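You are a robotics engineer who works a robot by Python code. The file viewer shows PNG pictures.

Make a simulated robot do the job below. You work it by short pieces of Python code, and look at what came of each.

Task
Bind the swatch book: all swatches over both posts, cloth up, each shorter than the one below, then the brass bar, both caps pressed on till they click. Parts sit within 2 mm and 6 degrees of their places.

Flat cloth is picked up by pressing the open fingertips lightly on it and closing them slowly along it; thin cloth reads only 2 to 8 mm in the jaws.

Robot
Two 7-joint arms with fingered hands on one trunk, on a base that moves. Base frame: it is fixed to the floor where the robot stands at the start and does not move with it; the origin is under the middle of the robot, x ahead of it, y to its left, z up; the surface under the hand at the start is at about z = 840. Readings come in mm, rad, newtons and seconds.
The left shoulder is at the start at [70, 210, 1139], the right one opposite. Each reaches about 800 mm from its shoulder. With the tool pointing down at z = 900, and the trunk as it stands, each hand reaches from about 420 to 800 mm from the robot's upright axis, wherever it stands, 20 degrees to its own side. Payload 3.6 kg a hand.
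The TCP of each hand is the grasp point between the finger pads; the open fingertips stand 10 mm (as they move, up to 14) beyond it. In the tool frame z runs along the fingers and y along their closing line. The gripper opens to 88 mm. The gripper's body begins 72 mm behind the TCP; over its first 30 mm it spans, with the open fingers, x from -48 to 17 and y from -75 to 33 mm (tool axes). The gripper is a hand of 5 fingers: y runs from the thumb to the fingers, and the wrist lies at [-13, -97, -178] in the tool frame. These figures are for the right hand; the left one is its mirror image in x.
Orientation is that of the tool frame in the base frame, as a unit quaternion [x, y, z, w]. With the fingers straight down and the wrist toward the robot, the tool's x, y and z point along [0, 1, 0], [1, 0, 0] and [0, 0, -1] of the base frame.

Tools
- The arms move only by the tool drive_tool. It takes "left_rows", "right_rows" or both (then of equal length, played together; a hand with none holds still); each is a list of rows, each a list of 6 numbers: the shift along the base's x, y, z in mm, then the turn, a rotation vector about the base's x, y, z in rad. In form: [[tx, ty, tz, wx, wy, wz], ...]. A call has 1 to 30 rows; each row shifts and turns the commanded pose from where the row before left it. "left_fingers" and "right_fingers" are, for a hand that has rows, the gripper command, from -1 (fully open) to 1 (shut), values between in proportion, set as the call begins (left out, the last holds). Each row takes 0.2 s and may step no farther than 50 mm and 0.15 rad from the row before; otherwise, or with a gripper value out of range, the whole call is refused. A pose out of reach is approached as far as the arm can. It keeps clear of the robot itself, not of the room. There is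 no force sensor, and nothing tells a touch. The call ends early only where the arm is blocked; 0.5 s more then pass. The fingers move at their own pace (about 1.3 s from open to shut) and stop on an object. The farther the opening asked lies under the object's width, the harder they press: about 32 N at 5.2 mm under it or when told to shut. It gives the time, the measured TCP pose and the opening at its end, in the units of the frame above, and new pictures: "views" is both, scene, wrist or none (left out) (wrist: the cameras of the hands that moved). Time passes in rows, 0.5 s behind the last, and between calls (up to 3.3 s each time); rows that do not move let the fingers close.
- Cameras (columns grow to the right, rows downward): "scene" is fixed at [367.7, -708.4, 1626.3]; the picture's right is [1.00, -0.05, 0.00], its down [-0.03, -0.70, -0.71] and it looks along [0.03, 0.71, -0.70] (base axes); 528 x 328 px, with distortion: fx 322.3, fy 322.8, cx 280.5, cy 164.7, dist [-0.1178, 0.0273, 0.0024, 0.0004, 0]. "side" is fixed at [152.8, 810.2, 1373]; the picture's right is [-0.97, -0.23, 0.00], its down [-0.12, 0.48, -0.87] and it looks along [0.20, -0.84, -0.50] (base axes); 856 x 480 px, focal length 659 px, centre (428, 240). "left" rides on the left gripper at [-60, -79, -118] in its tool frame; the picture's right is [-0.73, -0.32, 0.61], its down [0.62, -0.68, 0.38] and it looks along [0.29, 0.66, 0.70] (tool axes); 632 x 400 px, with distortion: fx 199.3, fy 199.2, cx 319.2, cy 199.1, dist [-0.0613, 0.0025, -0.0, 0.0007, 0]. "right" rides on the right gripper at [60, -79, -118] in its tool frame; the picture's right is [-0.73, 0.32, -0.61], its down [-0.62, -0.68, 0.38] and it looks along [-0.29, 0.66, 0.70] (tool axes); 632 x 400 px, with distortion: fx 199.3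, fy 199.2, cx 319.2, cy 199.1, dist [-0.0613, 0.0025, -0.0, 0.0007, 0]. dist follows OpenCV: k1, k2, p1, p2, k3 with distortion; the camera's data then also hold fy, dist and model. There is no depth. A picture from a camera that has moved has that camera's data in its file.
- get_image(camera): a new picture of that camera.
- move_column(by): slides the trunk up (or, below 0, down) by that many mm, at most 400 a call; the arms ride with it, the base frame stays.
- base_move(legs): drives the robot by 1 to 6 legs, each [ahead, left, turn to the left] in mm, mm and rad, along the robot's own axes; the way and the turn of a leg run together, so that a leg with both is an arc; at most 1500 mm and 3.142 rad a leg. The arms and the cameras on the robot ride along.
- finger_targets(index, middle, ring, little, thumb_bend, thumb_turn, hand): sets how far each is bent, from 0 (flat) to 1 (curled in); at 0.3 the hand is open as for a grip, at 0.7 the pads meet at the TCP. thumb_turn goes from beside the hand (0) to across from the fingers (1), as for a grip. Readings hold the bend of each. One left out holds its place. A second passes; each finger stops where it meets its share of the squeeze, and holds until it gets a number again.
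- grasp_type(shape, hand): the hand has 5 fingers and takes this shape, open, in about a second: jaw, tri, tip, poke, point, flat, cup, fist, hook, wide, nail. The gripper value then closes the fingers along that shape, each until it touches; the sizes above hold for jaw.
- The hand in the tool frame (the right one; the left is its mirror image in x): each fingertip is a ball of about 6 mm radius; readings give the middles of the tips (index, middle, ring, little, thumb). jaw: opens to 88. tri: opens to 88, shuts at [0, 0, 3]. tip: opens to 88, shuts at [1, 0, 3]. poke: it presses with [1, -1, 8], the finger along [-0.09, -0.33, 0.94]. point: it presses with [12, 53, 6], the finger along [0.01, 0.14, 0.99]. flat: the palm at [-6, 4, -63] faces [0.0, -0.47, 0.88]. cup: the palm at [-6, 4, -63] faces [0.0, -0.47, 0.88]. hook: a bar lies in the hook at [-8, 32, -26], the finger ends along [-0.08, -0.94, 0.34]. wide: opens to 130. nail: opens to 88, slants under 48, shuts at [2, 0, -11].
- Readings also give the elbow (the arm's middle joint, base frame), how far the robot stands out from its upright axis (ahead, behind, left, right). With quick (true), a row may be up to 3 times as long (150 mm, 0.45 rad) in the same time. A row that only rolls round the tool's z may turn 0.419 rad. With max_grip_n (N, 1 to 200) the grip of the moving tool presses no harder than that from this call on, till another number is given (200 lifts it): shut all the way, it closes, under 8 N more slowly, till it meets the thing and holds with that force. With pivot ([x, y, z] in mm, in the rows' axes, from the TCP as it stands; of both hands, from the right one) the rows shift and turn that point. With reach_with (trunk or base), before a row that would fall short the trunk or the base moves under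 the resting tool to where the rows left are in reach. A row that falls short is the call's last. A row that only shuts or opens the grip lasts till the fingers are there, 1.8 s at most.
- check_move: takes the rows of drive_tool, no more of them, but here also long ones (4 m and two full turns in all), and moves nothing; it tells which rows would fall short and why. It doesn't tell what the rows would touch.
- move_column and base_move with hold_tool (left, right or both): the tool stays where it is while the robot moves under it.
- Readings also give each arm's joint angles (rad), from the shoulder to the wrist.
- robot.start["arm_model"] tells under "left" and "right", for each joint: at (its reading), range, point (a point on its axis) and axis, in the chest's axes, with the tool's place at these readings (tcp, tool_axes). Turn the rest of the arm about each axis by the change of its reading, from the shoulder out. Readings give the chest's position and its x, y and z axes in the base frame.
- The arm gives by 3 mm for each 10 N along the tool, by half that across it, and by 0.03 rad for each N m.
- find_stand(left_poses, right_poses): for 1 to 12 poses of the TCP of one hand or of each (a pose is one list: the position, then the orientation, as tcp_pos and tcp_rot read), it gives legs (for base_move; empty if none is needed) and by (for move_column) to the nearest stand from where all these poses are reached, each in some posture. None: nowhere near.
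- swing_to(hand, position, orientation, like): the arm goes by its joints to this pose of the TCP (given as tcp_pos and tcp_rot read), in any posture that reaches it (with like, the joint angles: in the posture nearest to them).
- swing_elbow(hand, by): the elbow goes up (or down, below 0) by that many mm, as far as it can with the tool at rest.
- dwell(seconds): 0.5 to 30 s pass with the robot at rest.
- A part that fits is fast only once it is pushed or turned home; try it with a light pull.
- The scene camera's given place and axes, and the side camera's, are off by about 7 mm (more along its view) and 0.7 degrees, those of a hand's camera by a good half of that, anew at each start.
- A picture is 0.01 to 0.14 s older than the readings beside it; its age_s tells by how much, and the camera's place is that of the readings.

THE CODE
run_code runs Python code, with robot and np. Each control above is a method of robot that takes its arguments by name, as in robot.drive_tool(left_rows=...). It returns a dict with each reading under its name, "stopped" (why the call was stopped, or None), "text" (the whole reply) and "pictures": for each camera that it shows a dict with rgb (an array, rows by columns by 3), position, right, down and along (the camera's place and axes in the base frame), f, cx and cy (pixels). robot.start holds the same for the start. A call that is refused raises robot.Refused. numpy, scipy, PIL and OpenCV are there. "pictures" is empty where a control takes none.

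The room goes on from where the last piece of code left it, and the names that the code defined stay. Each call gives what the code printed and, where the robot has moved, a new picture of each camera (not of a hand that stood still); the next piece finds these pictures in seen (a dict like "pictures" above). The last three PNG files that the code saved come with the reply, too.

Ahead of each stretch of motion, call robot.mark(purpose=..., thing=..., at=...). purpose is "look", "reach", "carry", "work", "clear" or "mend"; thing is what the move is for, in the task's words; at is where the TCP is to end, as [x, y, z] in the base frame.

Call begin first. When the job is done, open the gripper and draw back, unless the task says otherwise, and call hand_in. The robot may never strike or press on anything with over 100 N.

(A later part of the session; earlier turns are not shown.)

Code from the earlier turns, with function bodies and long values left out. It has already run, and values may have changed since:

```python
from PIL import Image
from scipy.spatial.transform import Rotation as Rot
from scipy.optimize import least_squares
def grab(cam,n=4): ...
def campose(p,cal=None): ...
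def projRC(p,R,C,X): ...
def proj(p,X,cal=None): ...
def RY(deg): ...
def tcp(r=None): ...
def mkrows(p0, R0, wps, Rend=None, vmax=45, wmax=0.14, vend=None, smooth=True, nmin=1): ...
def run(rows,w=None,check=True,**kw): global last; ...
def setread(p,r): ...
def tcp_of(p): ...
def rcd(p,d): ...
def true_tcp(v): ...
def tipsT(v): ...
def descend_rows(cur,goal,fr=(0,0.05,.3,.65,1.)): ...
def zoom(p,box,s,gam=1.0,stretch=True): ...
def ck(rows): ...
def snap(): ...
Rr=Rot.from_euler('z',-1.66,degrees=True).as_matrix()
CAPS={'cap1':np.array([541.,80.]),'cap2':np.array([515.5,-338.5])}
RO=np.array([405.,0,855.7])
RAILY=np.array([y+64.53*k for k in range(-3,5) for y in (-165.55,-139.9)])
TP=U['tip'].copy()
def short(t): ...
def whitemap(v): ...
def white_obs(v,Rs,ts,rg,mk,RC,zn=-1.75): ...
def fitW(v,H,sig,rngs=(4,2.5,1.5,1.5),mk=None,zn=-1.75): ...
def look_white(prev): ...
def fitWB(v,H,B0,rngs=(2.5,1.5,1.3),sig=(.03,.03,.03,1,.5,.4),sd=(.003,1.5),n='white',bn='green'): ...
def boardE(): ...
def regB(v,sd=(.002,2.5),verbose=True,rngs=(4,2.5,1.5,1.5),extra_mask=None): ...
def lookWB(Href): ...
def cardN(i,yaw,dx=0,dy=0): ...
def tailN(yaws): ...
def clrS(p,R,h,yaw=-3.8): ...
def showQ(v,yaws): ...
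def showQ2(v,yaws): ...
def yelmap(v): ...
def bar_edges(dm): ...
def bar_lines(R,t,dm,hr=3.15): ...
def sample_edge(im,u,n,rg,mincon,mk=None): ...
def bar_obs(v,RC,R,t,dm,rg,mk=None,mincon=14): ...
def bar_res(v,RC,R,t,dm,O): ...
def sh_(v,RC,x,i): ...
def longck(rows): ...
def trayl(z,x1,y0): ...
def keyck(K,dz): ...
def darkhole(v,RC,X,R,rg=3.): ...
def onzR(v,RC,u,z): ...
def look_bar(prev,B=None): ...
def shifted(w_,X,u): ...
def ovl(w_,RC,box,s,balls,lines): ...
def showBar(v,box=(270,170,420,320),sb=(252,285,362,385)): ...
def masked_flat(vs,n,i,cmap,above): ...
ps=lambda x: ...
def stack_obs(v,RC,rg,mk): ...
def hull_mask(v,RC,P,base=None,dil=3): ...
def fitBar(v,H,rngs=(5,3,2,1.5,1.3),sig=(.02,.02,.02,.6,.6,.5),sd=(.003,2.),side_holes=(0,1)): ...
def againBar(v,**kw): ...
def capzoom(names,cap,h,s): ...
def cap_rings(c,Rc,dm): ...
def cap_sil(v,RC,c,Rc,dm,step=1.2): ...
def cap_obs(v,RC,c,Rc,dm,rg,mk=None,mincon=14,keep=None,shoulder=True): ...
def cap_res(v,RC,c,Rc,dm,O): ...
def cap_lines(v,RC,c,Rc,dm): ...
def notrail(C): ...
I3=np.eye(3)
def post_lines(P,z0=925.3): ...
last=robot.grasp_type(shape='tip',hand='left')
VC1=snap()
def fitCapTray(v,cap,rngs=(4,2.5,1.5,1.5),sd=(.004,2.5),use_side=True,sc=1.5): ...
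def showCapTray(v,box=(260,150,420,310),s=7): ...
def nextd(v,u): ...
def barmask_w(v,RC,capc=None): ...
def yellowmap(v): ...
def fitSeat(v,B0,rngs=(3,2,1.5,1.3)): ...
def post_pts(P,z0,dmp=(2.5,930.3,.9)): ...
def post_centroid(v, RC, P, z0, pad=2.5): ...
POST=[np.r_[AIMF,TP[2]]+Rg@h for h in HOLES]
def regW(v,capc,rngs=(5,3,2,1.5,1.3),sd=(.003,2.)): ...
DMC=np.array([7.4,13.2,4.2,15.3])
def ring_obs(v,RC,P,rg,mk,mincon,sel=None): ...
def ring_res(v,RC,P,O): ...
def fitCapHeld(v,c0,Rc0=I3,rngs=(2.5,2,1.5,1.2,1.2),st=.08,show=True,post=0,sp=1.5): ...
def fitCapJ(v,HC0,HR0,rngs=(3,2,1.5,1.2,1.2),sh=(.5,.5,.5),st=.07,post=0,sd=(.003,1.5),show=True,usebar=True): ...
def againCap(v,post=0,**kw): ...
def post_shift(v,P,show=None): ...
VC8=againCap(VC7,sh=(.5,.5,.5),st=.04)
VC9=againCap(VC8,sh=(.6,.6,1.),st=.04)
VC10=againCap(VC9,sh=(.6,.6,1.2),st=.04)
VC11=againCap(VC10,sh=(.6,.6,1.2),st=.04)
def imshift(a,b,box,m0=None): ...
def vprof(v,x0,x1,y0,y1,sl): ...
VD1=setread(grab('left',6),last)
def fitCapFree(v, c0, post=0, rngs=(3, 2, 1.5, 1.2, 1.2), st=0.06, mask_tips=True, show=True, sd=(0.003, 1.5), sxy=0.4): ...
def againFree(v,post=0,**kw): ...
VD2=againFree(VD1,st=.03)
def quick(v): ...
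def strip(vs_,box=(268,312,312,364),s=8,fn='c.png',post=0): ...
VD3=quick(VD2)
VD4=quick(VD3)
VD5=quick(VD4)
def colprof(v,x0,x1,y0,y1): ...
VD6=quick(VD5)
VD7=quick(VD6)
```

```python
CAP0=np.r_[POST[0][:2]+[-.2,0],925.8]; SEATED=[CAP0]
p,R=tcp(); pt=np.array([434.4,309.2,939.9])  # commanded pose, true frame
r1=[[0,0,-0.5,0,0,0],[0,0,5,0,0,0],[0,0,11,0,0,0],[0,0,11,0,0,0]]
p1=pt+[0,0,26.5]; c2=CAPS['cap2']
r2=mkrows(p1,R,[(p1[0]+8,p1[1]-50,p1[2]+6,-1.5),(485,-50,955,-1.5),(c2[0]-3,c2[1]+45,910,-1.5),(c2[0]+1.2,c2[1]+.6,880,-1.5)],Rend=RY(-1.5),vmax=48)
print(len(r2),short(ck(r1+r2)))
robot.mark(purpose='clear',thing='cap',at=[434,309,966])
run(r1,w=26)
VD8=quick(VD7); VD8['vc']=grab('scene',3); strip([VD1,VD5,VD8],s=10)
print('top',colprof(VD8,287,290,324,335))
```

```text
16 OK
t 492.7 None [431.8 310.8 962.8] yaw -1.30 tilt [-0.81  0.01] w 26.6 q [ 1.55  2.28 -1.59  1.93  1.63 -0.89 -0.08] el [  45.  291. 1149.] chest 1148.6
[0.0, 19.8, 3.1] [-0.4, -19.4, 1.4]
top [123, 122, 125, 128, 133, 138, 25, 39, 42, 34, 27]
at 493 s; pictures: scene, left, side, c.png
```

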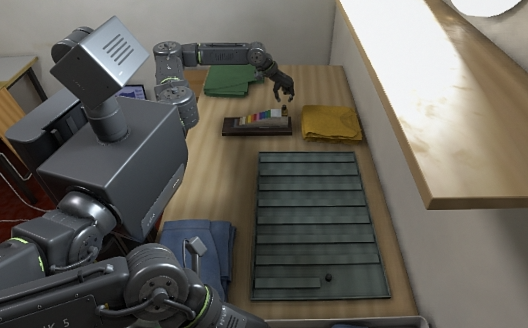

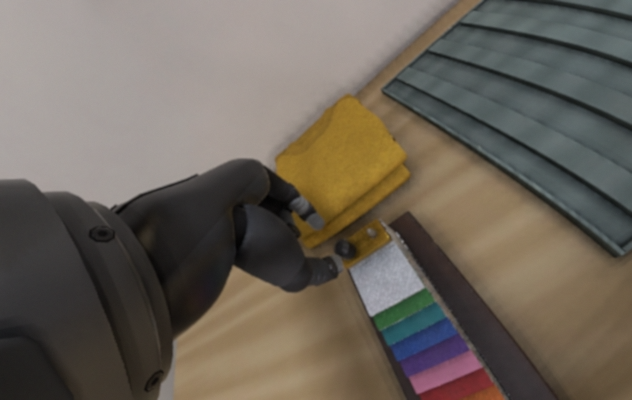

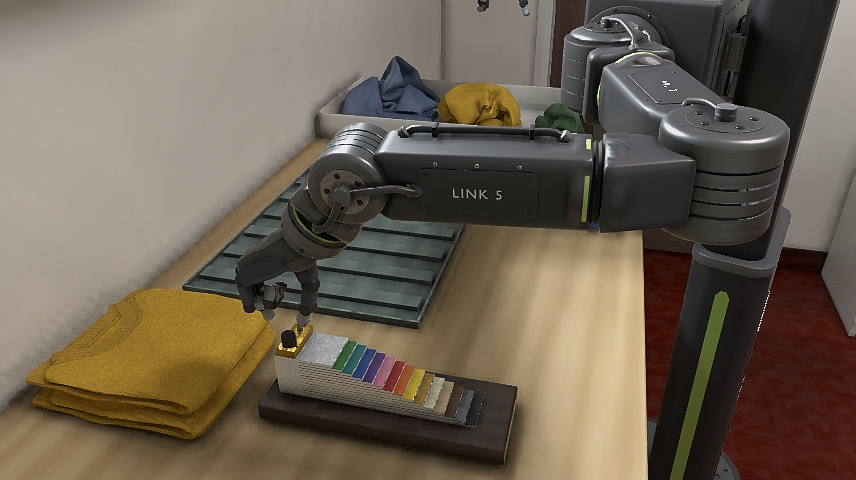

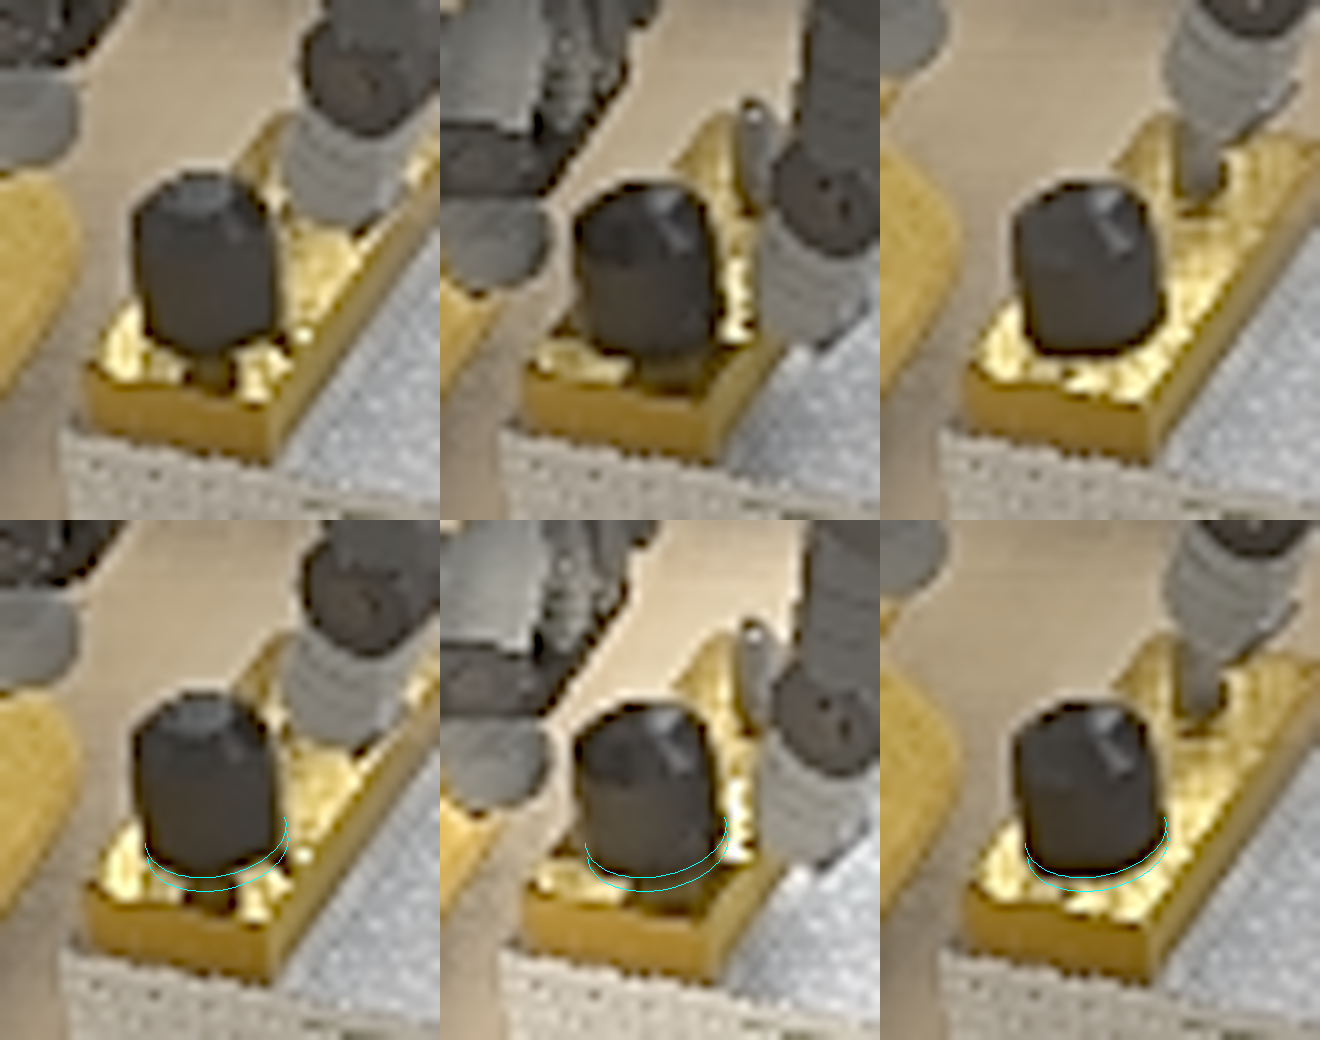

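```python
p,R=tcp(); p1=np.array([434.0,309.4,965.8]); c2=CAPS['cap2']
r2=mkrows(p1,R,[(p1[0]+8,p1[1]-50,p1[2]+6,-1.5),(485,-50,955,-1.5),(c2[0]-3,c2[1]+45,910,-1.5),(c2[0]+1.2,c2[1]+.6,881,-1.5)],Rend=Rot.from_rotvec(np.radians([-.4,0,0])).as_matrix()@RY(-1.5),vmax=48)
robot.mark(purpose='reach',thing='cap',at=[519,-338,860])
run(r2)
VE1=snap(); VE1['d']=np.r_[VC1['d'][:3],1,-1,2.]
fitCapTray(VE1,'cap2',use_side=False,rngs=(6,4,2.5,1.5,1.5))
def showW(v,box=(270,175,390,295),s=9):
    RC=rcd(v,v['d']); c=v['cap']; rl=[np.linspace([-60,y,0],[260 if y>-320 else 95,y,0],60)@Rr.T+RO for y in RAILY if abs(y-c[1])<90]
    Image.fromarray(ovl(v,RC,box,s,[(X,6) for X in tipsT(v)[[0,4]]],cap_lines(v,RC,c,I3,DMC)+rl)).save('a.png')
showW(VE1); print(last['left_fingertips'])
```

```text
t 497.1 None [ 516.7 -338.6  878.7] yaw -1.46 tilt [-0.4   0.25] w 26.6 q [ 1.79  0.2  -2.12  1.73  1.04 -1.23  2.02] el [ 438.  -63. 1200.] chest 1150.1
n 114 56 0 med [0.06, 0.23, None] d [-0.03 -0.17 -0.07] [1.65 3.05 2.94] cap [ 517.65 -336.75] tray [ 122.4 -333.3] tcp [ 517.5 -335.8  880. ] cap-tcp [  0.17  -0.92 -32.33] tilt [-0.43  0.05  0.  ] yaw -1.83
{10: (27, -0.01), 11: (22, 0.11), 12: (19, 0.05), 13: (17, -0.06), 14: (29, 0.05)}
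[[0.0, 19.8, 3.1], [7.4, -3.0, -40.0], [20.9, -6.1, -45.9], [29.9, -6.4, -52.1], [-0.4, -19.4, 1.4]]
at 497 s; pictures: scene, left, side, a.png
```

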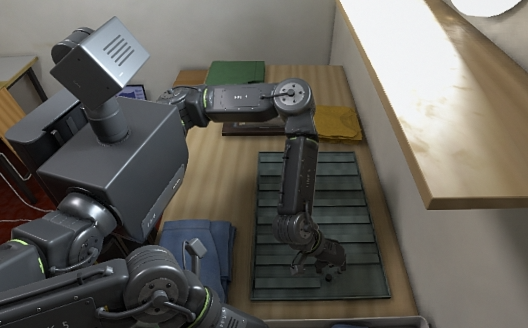

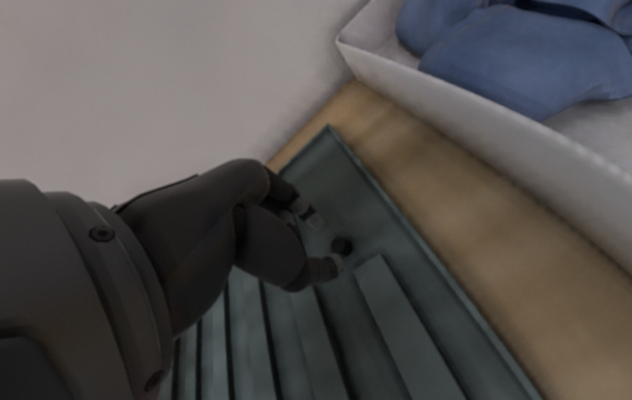

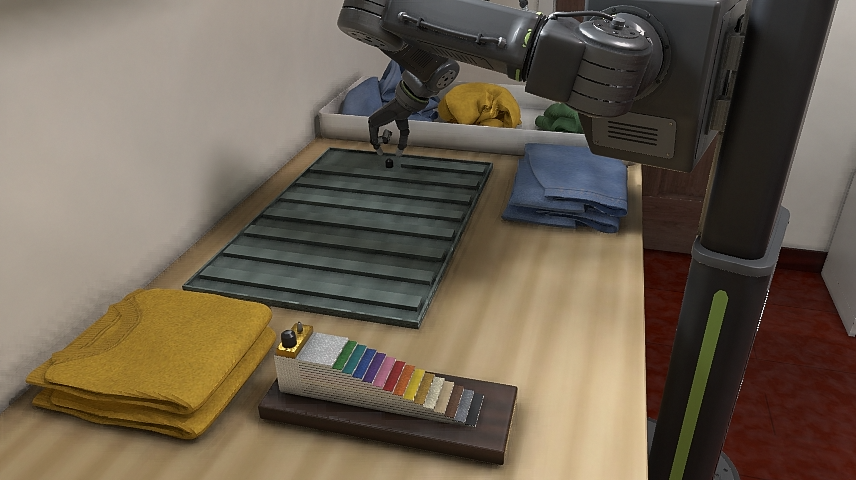

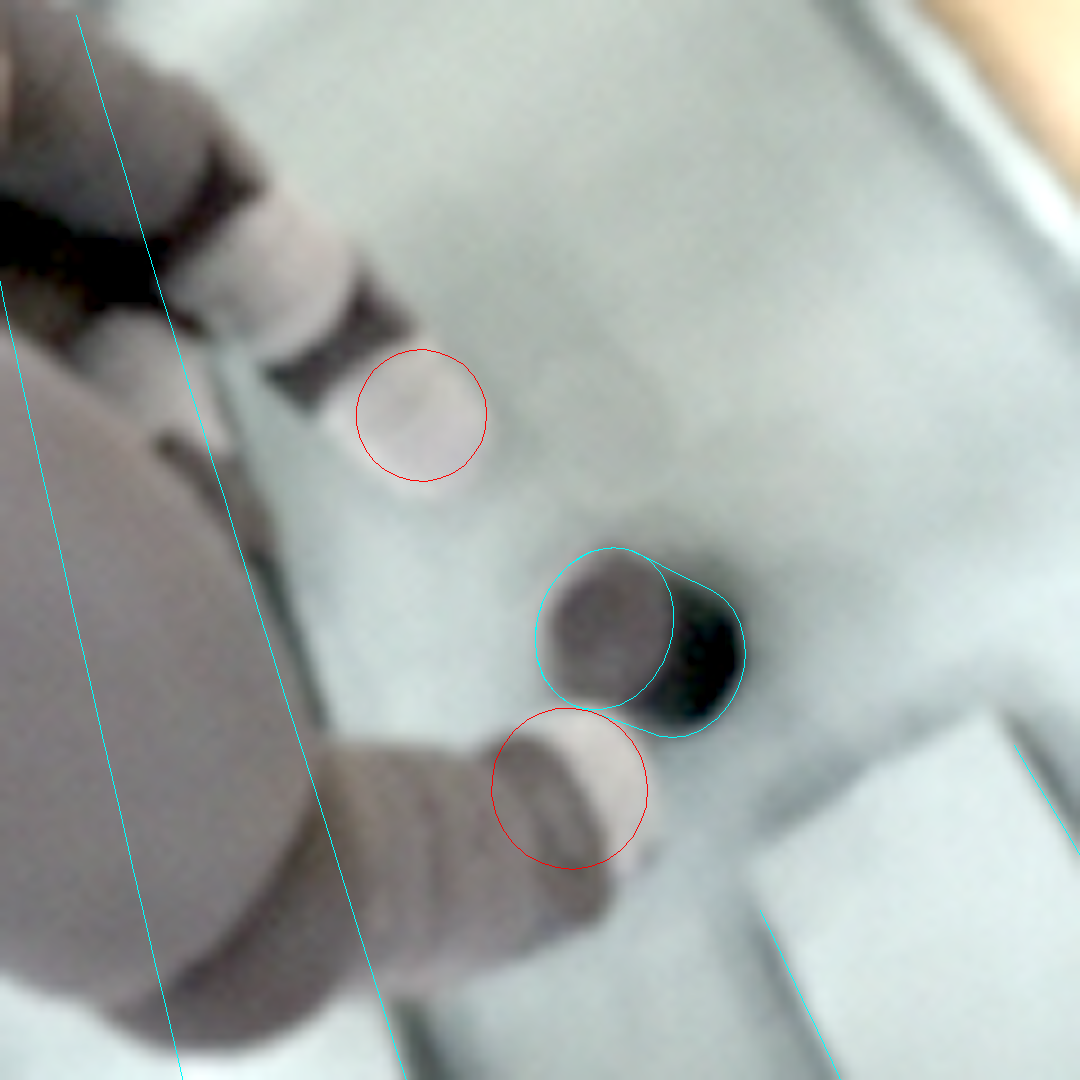

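```python
RC=rcd(VE1,VE1['d'])
for u in ([748/9+269.5,860/9+174.5],[990/9+269.5,708/9+174.5]):
    X=least_squares(lambda q:projRC(VE1,*RC,np.r_[q,855.7])-u,[490,-345]).x; print(X.round(1),(X-VE1['cap'][:2]).round(1))
v=VE1; u=proj(v['vs'],v['cap']).astype(int); Image.fromarray(ovl(v['vs'],campose(v['vs']),(u[0]-30,u[1]-35,u[0]+30,u[1]+15),16,[(X,6) for X in tipsT(v)[[0,4]]],cap_lines(v['vs'],campose(v['vs']),v['cap'],I3,DMC))).save('b.png')
```

```text
[ 494.4 -337.1] [-23.2  -0.4]
[ 493.2 -361.7] [-24.5 -25. ]
at 497 s; pictures: b.png
```

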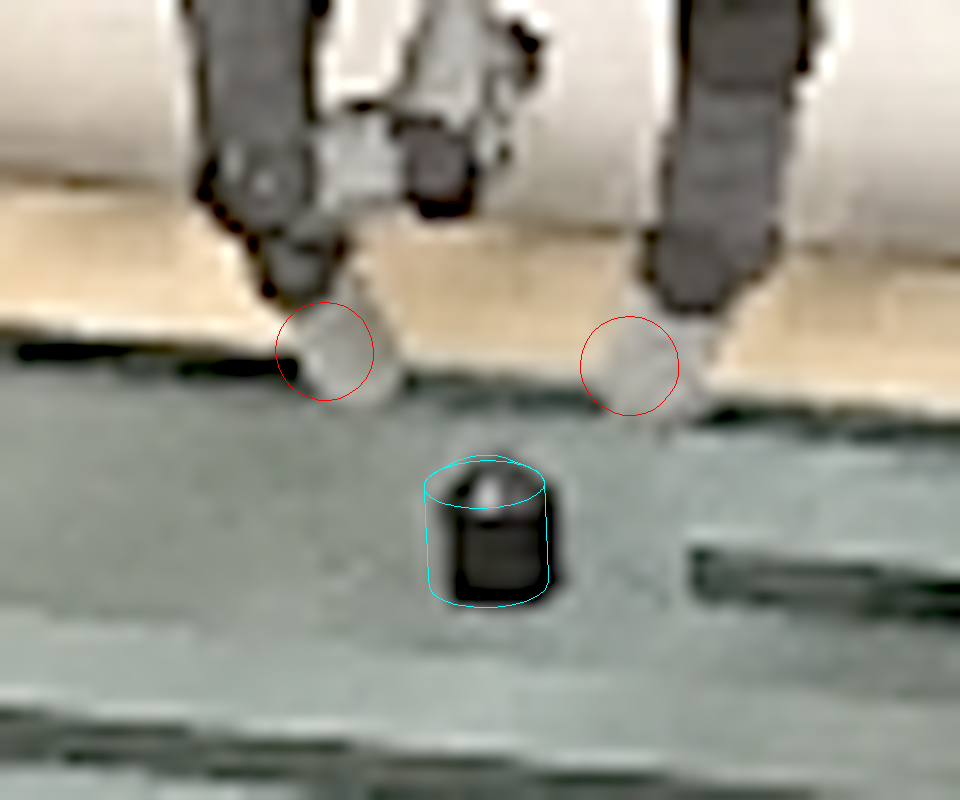

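```python
p,R=true_tcp(VE1); CAPS['cap2']=VE1['cap'][:2].copy(); goal=(np.array([VE1['cap'][0]+1.1,VE1['cap'][1]+.5,860.4]),RY(-1.6))
rows=descend_rows((p,R),goal,fr=(0.08,.33,.66,.9,1.))
run(rows,w=22)
VE2=snap(); VE2['d']=nextd(VE1,VE2); fitCapTray(VE2,'cap2',sc=.5,use_side=False); showW(VE2,(280,190,380,290),11); print(last['left_fingertips'],(tipsT(VE2)[[0,4]]-VE2['cap']).round(1))
v=VE2; u=proj(v['vs'],v['cap']).astype(int); Image.fromarray(ovl(v['vs'],campose(v['vs']),(u[0]-30,u[1]-35,u[0]+30,u[1]+15),16,[(X,6) for X in tipsT(v)[[0,4]]],cap_lines(v['vs'],campose(v['vs']),v['cap'],I3,DMC))).save('b.png')
```

```text
t 498.5 None [ 517.5 -337.8  860.2] yaw -1.62 tilt [0.16 0.16] w 22.7 q [ 1.75  0.19 -2.14  1.7   1.01 -1.22  2.02] el [ 435.  -71. 1187.] chest 1150.1
n 106 58 0 med [0.1, 0.34, None] d [-0.24 -0.29 -0.11] [-0.06  1.84  2.73] cap [ 517.61 -336.81] tray [ 122.3 -333.4] tcp [ 519.3 -335.4  861.6] cap-tcp [ -1.66  -1.44 -13.91] tilt [ 0.02 -0.17  0.  ] yaw -1.86
{10: (24, -0.02), 11: (17, 0.06), 12: (17, 0.13), 13: (17, -0.08), 14: (31, 0.01)}
[[-0.9, 16.3, 2.9], [8.3, -3.2, -39.7], [21.5, -5.2, -47.9], [31.1, -7.4, -51.9], [0.3, -18.3, 4.0]] [[ 17.9   0.   11.1]
 [-16.6   2.3   9.9]]
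at 498 s; pictures: scene, left, side, a.png, b.png
```

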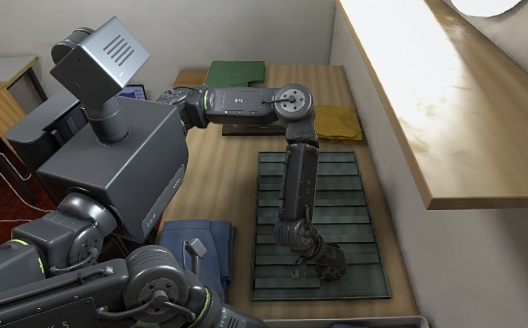

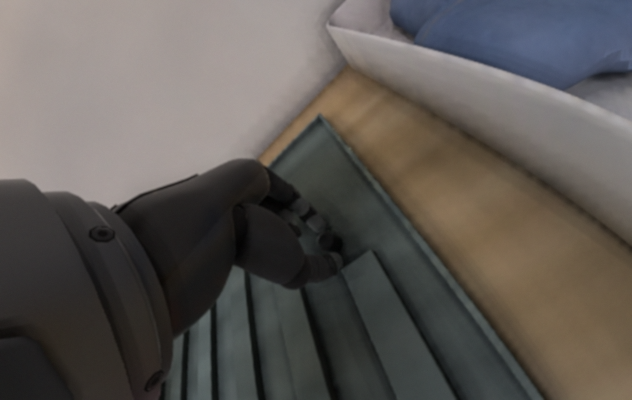

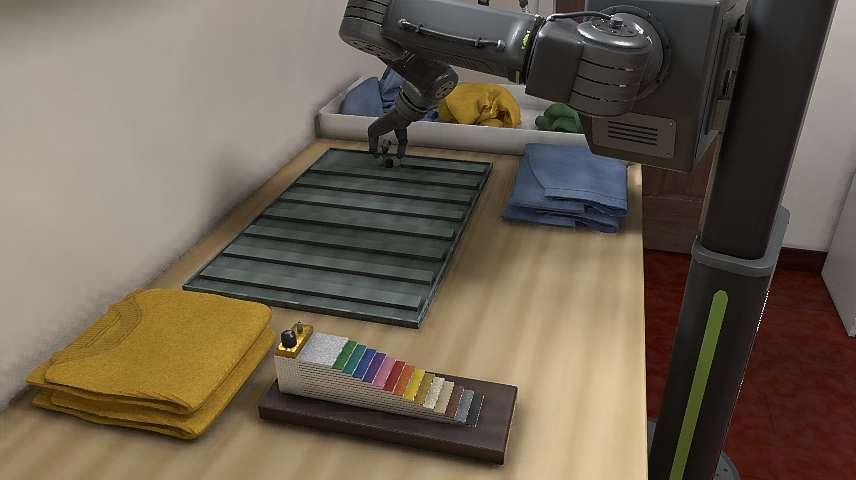

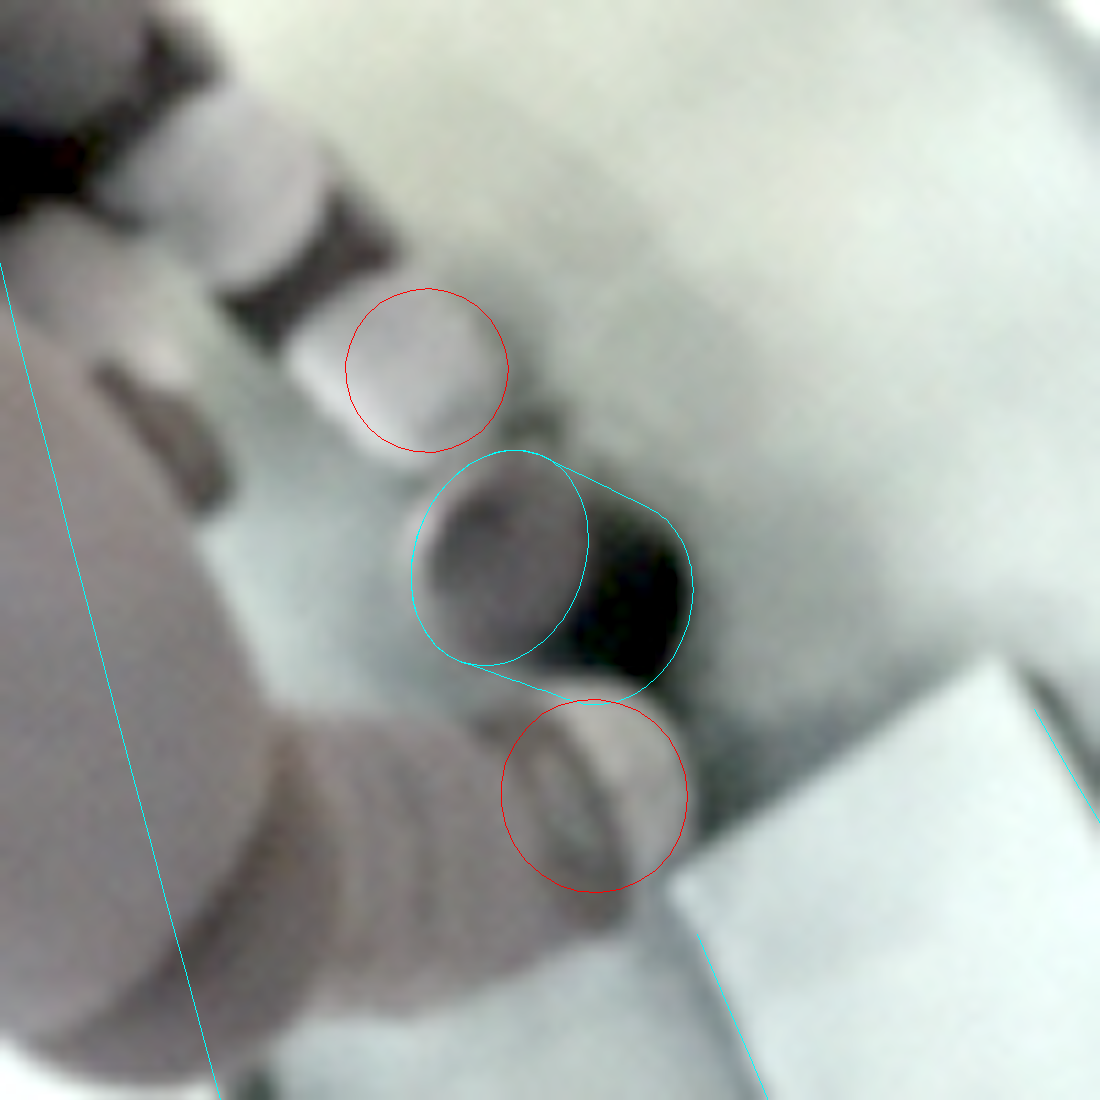

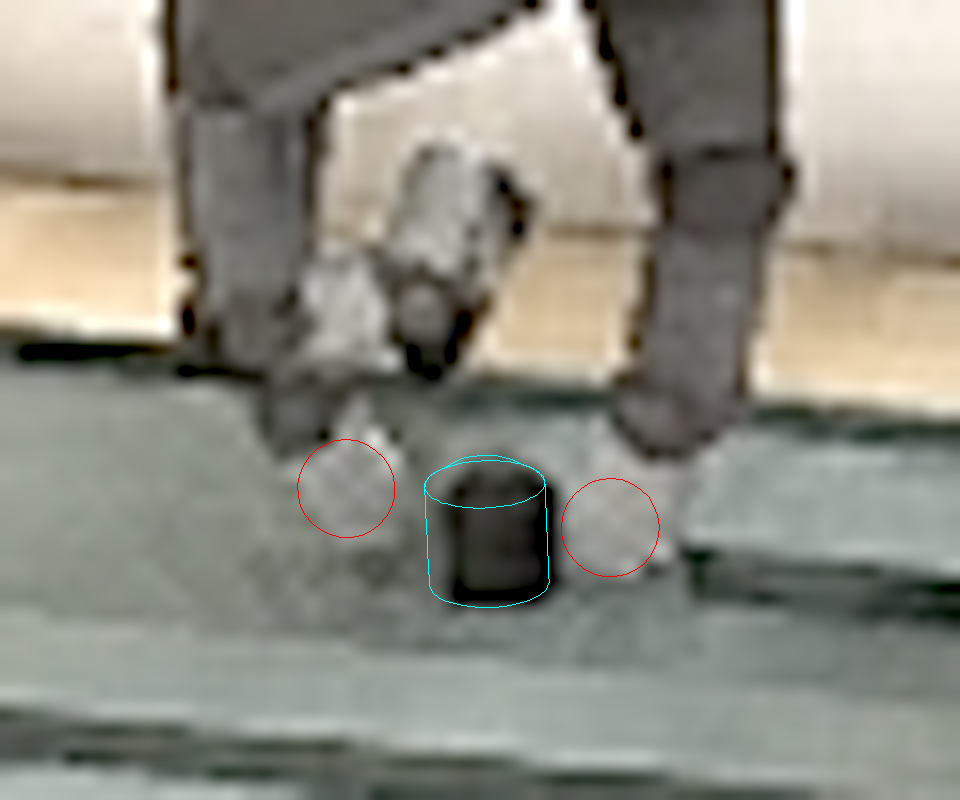

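```python
run([[-0.3,-0.9,-1.4,0,0,0]])
VE3=snap(); VE3['d']=nextd(VE2,VE3); fitCapTray(VE3,'cap2',sc=.3,use_side=False)
e=VE3['cap']-true_tcp(VE3)[0]
if abs(e[1]+.5)<1.1 and abs(e[0]+1.2)<1.3:
    run([[0,0,0,0,0,0]]*2,w=7,max_grip_n=12)
    VE4=snap(); VE4['d']=nextd(VE3,VE4); fitCapTray(VE4,'cap2',sc=1.,use_side=False); v=VE4
else: v=VE3
showW(v,(280,190,380,290),11); print(last['left_fingertips'],(tipsT(v)[[0,4]]-v['cap']).round(1))
u=proj(v['vs'],v['cap']).astype(int); Image.fromarray(np.hstack([zoom(w_['vs'],(u[0]-20,u[1]-25,u[0]+20,u[1]+10),16,.6) for w_ in (VE3,v)])).save('b.png')
```

```text
t 499.2 None [ 517.9 -339.6  857.1] yaw -1.62 tilt [0.16 0.16] w 22.0 q [ 1.76  0.17 -2.16  1.7   1.02 -1.21  2.03] el [ 435.  -72. 1190.] chest 1147.3
n 102 53 0 med [0.12, 0.69, None] d [-0.37 -0.45 -0.01] [2.32 1.85 3.46] cap [ 517.64 -337.14] tray [ 122.4 -333.7] tcp [ 519.6 -336.3  859.9] cap-tcp [ -1.91  -0.8  -12.2 ] tilt [-0.03 -0.16  0.  ] yaw -1.80
{10: (24, 0.01), 11: (16, 0.04), 12: (18, 0.26), 13: (12, -0.1), 14: (32, -0.01)}
t 500.8 None [ 517.8 -339.6  857.2] yaw -1.62 tilt [0.16 0.16] w 10.8 q [ 1.76  0.17 -2.16  1.7   1.02 -1.21  2.04] el [ 435.  -72. 1190.] chest 1147.3
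n 103 32 0 med [0.12, 0.34, None] d [-0.37 -0.45 -0.08] [0.64 1.82 3.51] cap [ 517.92 -336.42] tray [ 122.6 -333. ] tcp [ 517.9 -336.5  860. ] cap-tcp [  0.06   0.07 -12.33] tilt [-0.05 -0.16 -0.  ] yaw -1.85
{10: (25, -0.04), 11: (16, 0.05), 12: (18, 0.19), 13: (12, -0.08), 14: (32, -0.03)}
[[-2.2, 11.4, 2.9], [6.8, -3.1, -47.3], [20.7, -5.8, -53.0], [30.9, -6.3, -56.9], [-0.8, -10.5, 2.5]] [[ 11.3  -2.6   9.5]
 [-10.6  -0.5   9.8]]
at 501 s; pictures: scene, left, side, a.png, b.png
```

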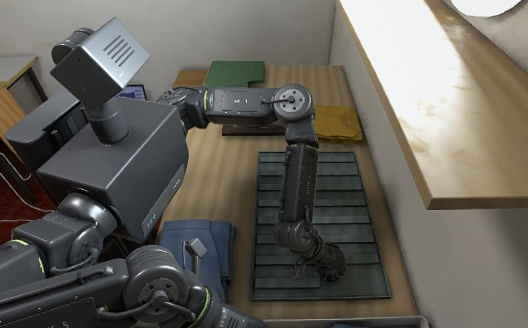

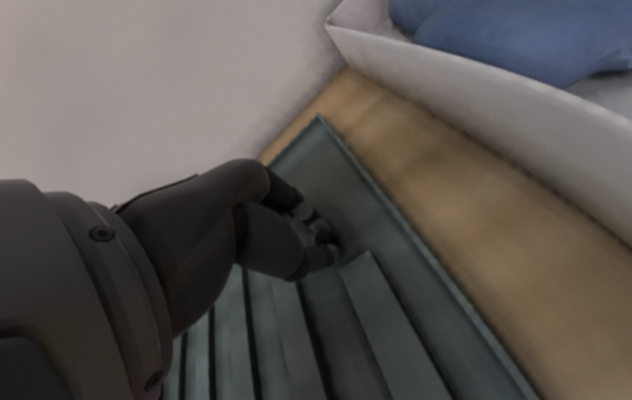

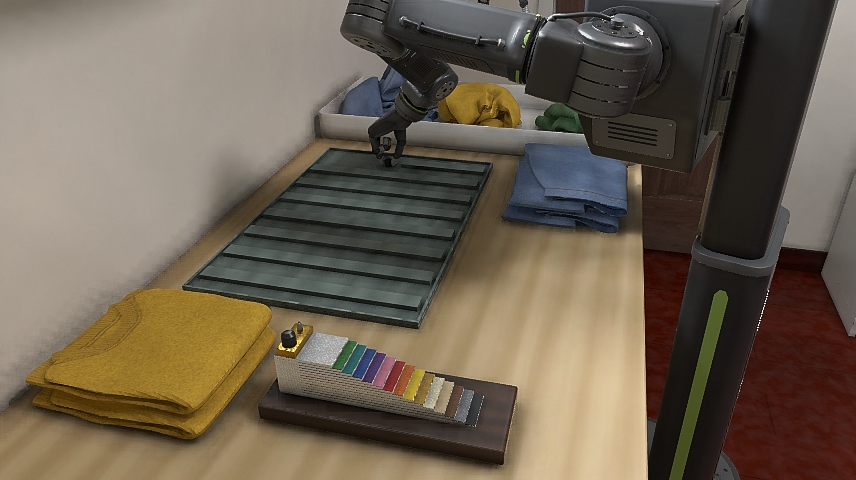

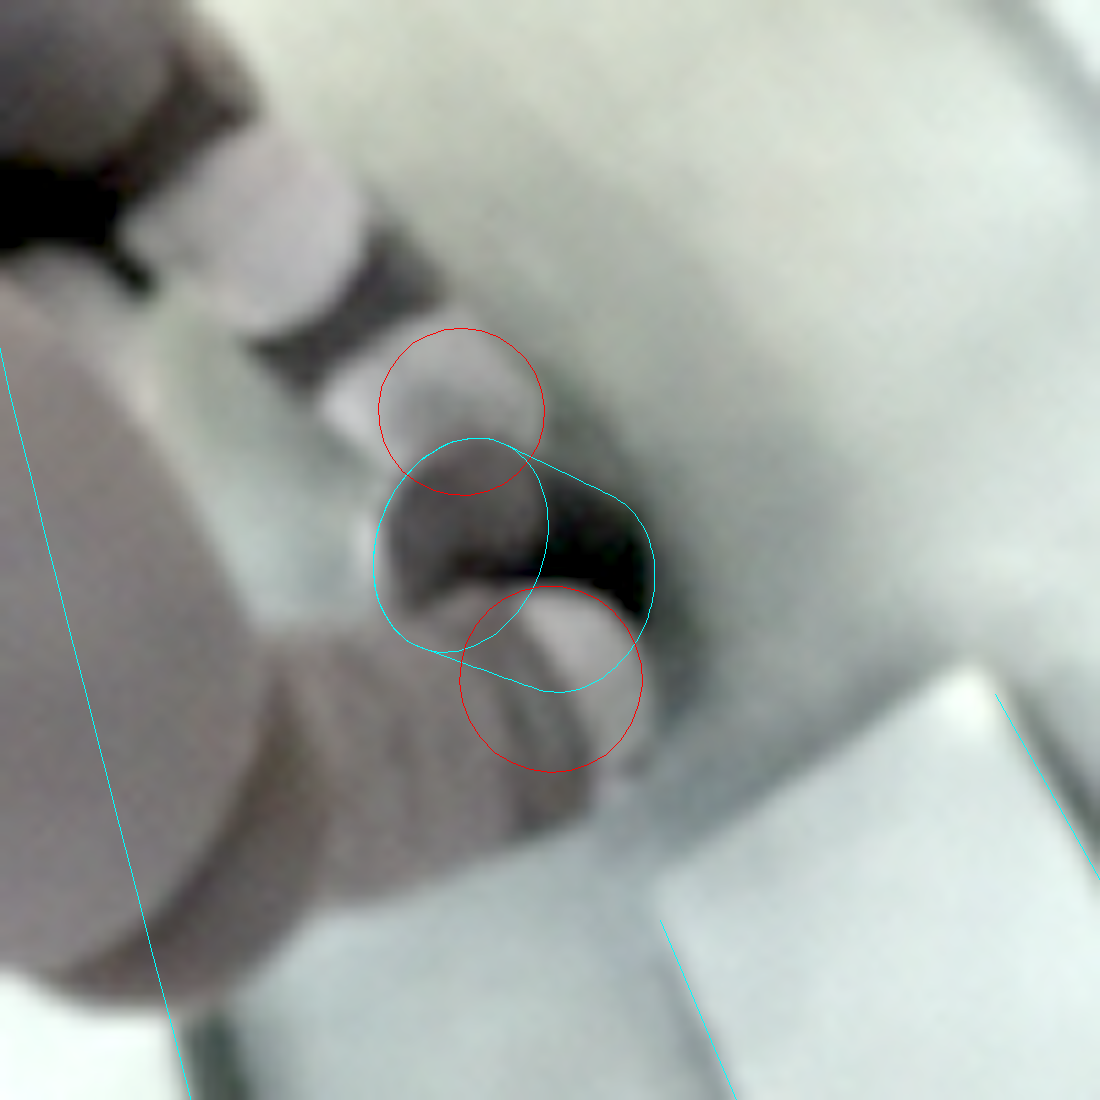

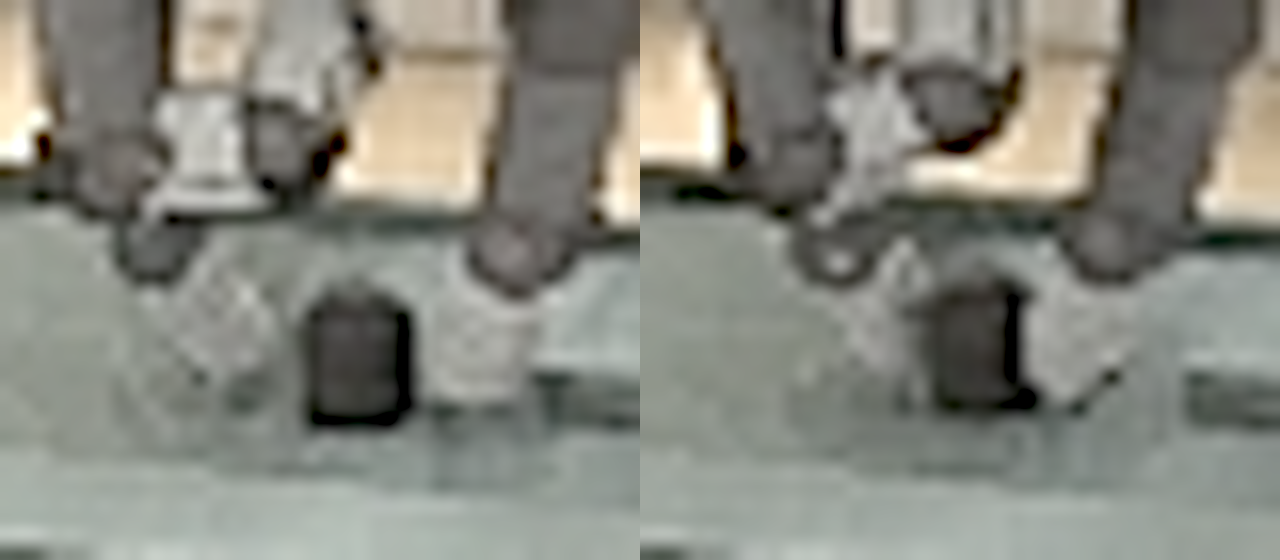

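```python
p,R=true_tcp(VE4); p=np.array([518.6,-336.4,860.0]); HC2=np.array([-.5,-.3,11.8]); HR2=R.T
Rt=Rot.from_rotvec(np.radians([.2,0,0])).as_matrix()@RY(-1.5); goal=np.r_[POST[1][:2],TP[2]+5.]-Rt@HC2+[-.8,1.2,-.3]; print(goal)
rows=mkrows(p,R,[(p[0],p[1],p[2]+16,-1.6),(p[0]-4,p[1]+35,p[2]+55,-1.6),(485,-50,962,-1.5),(goal[0]+9,goal[1]-70,goal[2]+17,-1.5),(goal[0]+.5,goal[1]-7,goal[2]+9,-1.5),(*goal,-1.5)],Rend=Rt,vmax=42)
print(np.round(np.array(rows)[:,:3],1))
robot.mark(purpose='carry',thing='cap',at=[433,283,938])
run(rows)
VE5=setread(grab('left',6),last); VE5['vs']=grab('side',8); VE5['d']=nextd(VD1,VE5); print(last['left_fingertips'])
fitCapJ(VE5,HC2,HR2,post=1,sh=(.8,.8,.8),st=.07,rngs=(4,3,2,1.5,1.2,1.2))
```

```text
[432.32 284.14 950.35]
[[-0.   0.  16.6]
 [-2.  17.6 27.1]
 [-4.2 36.4 19. ]
 [-4.4 39.4 12.4]
 [-4.5 40.2  9.4]
 [-4.6 40.7  7.1]
 [-4.8 40.9  5.3]
 [-5.1 41.1  3.6]
 [-5.5 41.1  2. ]
 [-6.3 41.1  1.4]
 [-6.9 41.   1.2]
 [-7.2 40.9  1. ]
 [-7.2 40.9  0.7]
 [-7.  41.   0.5]
 [-6.5 41.   0.2]
 [-6.  41.  -2. ]
 [-3.3 26.9 -5.3]
 [-0.7  9.1 -9.7]]
t 505.0 None [432.6 282.3 948.9] yaw -1.30 tilt [ 0.16 -0.16] w 10.3 q [ 1.83  2.3  -1.73  2.04  1.41 -1.03  0.04] el [  45.  283. 1096.] chest 1150.4
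[[-1.6, 11.9, 2.6], [7.2, -2.3, -50.2], [21.1, -3.7, -55.0], [30.8, -4.7, -59.2], [-1.8, -10.0, 3.1]]
base off post [1.63 0.1  6.54] base z 940.40 axis [ 5.8 -4. ] in hand [-0.24 -0.04 11.76] tcp [434.4 282.6 952.2] d [ 0.65 -0.16 -0.11] [ 2.1 -0.7  3.9] n 22 29 20 res [0.23, 0.19, 0.27] bias [-0.23  0.04]
   {'white': {0: -0.4, 1: -0.4, 4: 0.1}, 'green': {0: 0.5, 1: 0.4}, 'teal': {0: 0.7, 1: 0.3}, 'blue': {0: 0.5, 1: 0.7}, 'boardfar': {0: 0.5}, 'boardhead': {0: -0.4}} {'t0': -0.24, 'b3': 0.0, 'v3': 0.06}
at 505 s; pictures: scene, left, side, a.png, b.png
```

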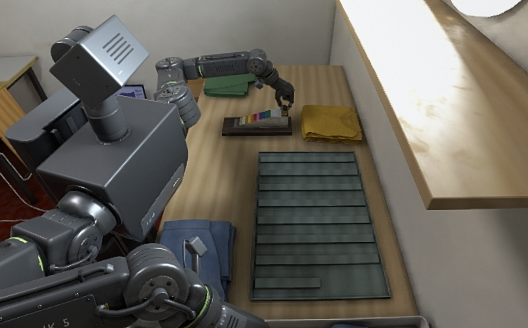

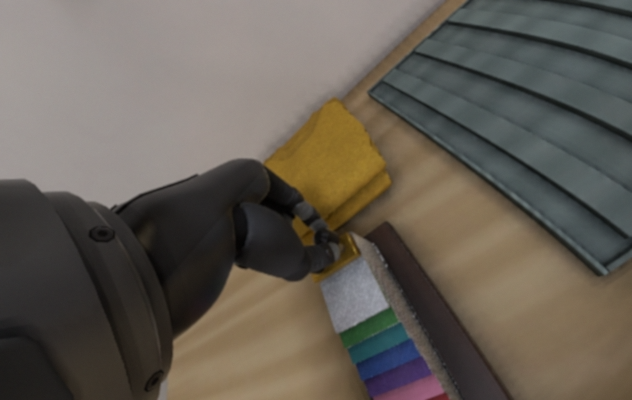

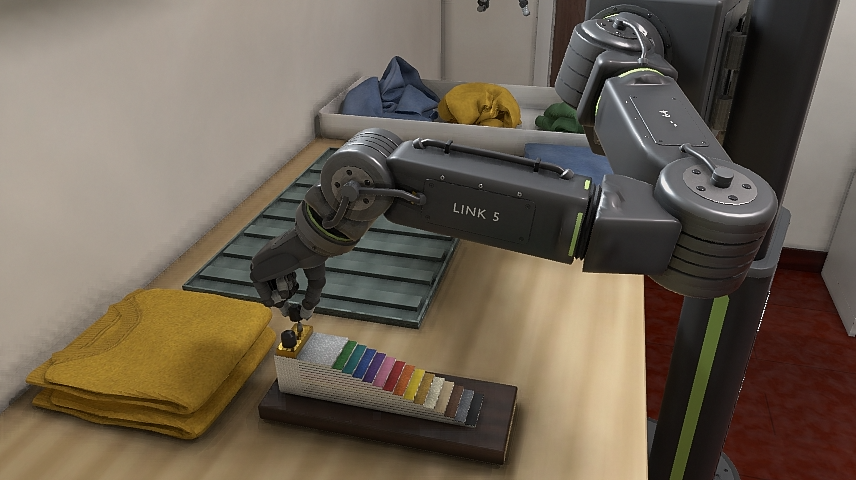

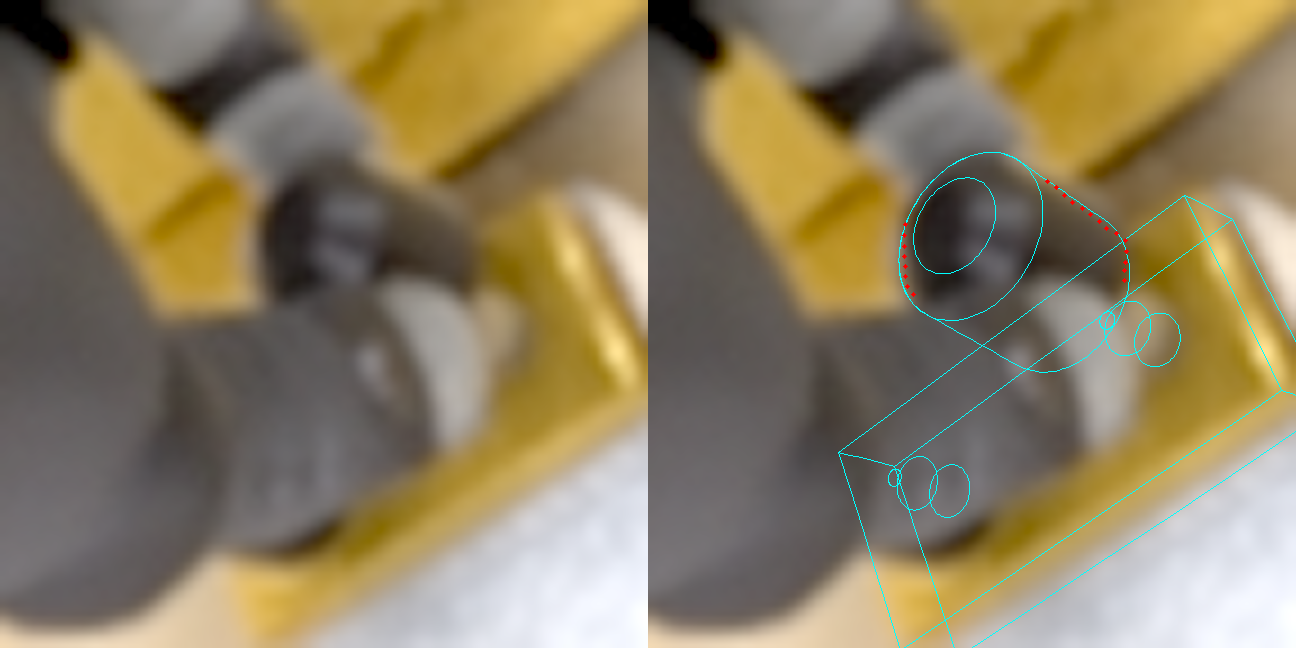

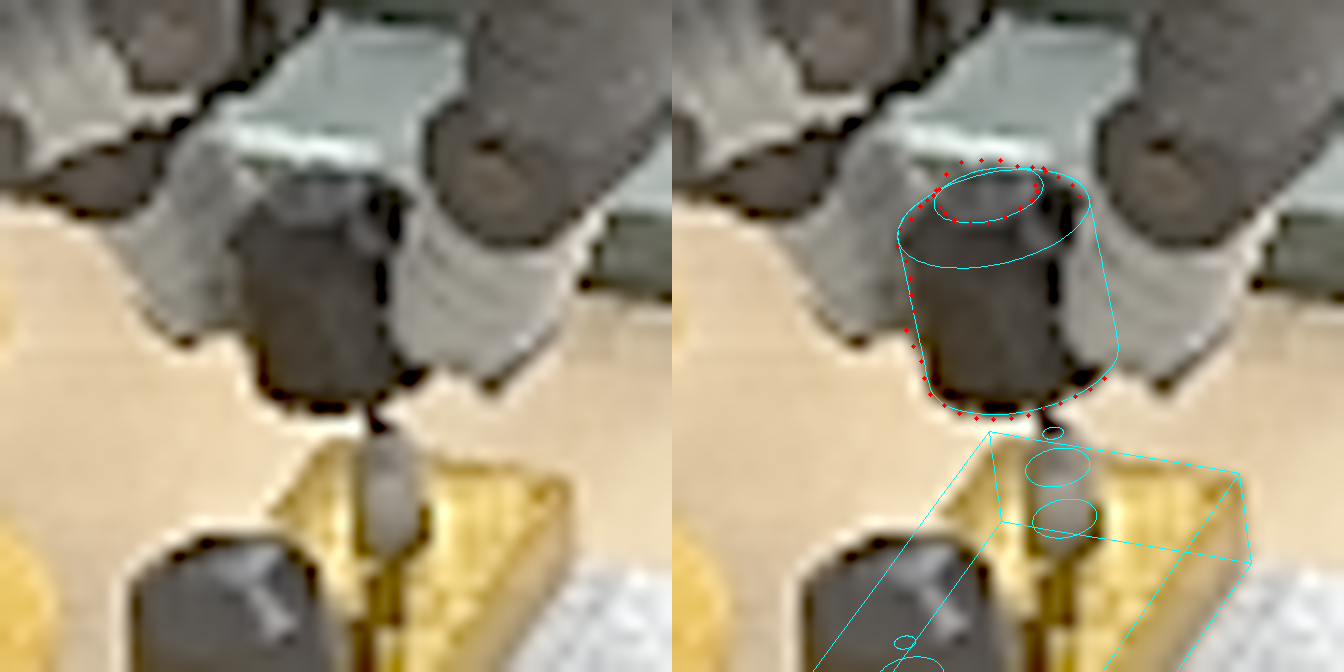

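```python
p,R=true_tcp(VE5); c,Rc=VE5['capW']; w=np.radians([-1.5,-4.0,0]); Q=Rot.from_rotvec(w).as_matrix()
goal=(POST[1]+[-.1,-.1,2.0]-Q@(c-p),Q@R); print(goal[0]-p)
run(descend_rows((p,R),goal,fr=(.2,.6,1.)))
VE6=againCap(VE5,post=1,sh=(.3,.3,.3),st=.04)
```

```text
[-2.55  0.11 -4.58]
t 506.2 None [431.7 283.2 943.6] yaw -1.05 tilt [-0.93 -3.96] w 10.3 q [ 1.85  2.36 -1.76  2.05  1.42 -0.96 -0.  ] el [  29.  276. 1090.] chest 1150.4
base off post [-0.44 -0.46  0.82] base z 934.67 axis [ 2.6 -4.5] in hand [-0.08 -0.06 11.81] tcp [431.6 282.2 946.5] d [ 0.53 -0.09 -0.18] [ 1.  -0.9  3.6] n 20 30 14 res [0.22, 0.28, 0.21] bias [-0.11 -0.08]
   {'white': {0: -0.3, 1: -0.4, 4: 0.0}, 'green': {0: 0.8, 1: 0.2}, 'teal': {0: 0.9, 1: 0.1}, 'blue': {0: 0.6, 1: 0.6}, 'boardfar': {0: 0.5}, 'boardhead': {0: -0.1}} {'b3': 0.14, 'v3': 0.27}
[-2.0, 11.1, 3.4] [-1.8, -10.0, 3.1]
at 506 s; pictures: scene, left, side, a.png, b.png
```

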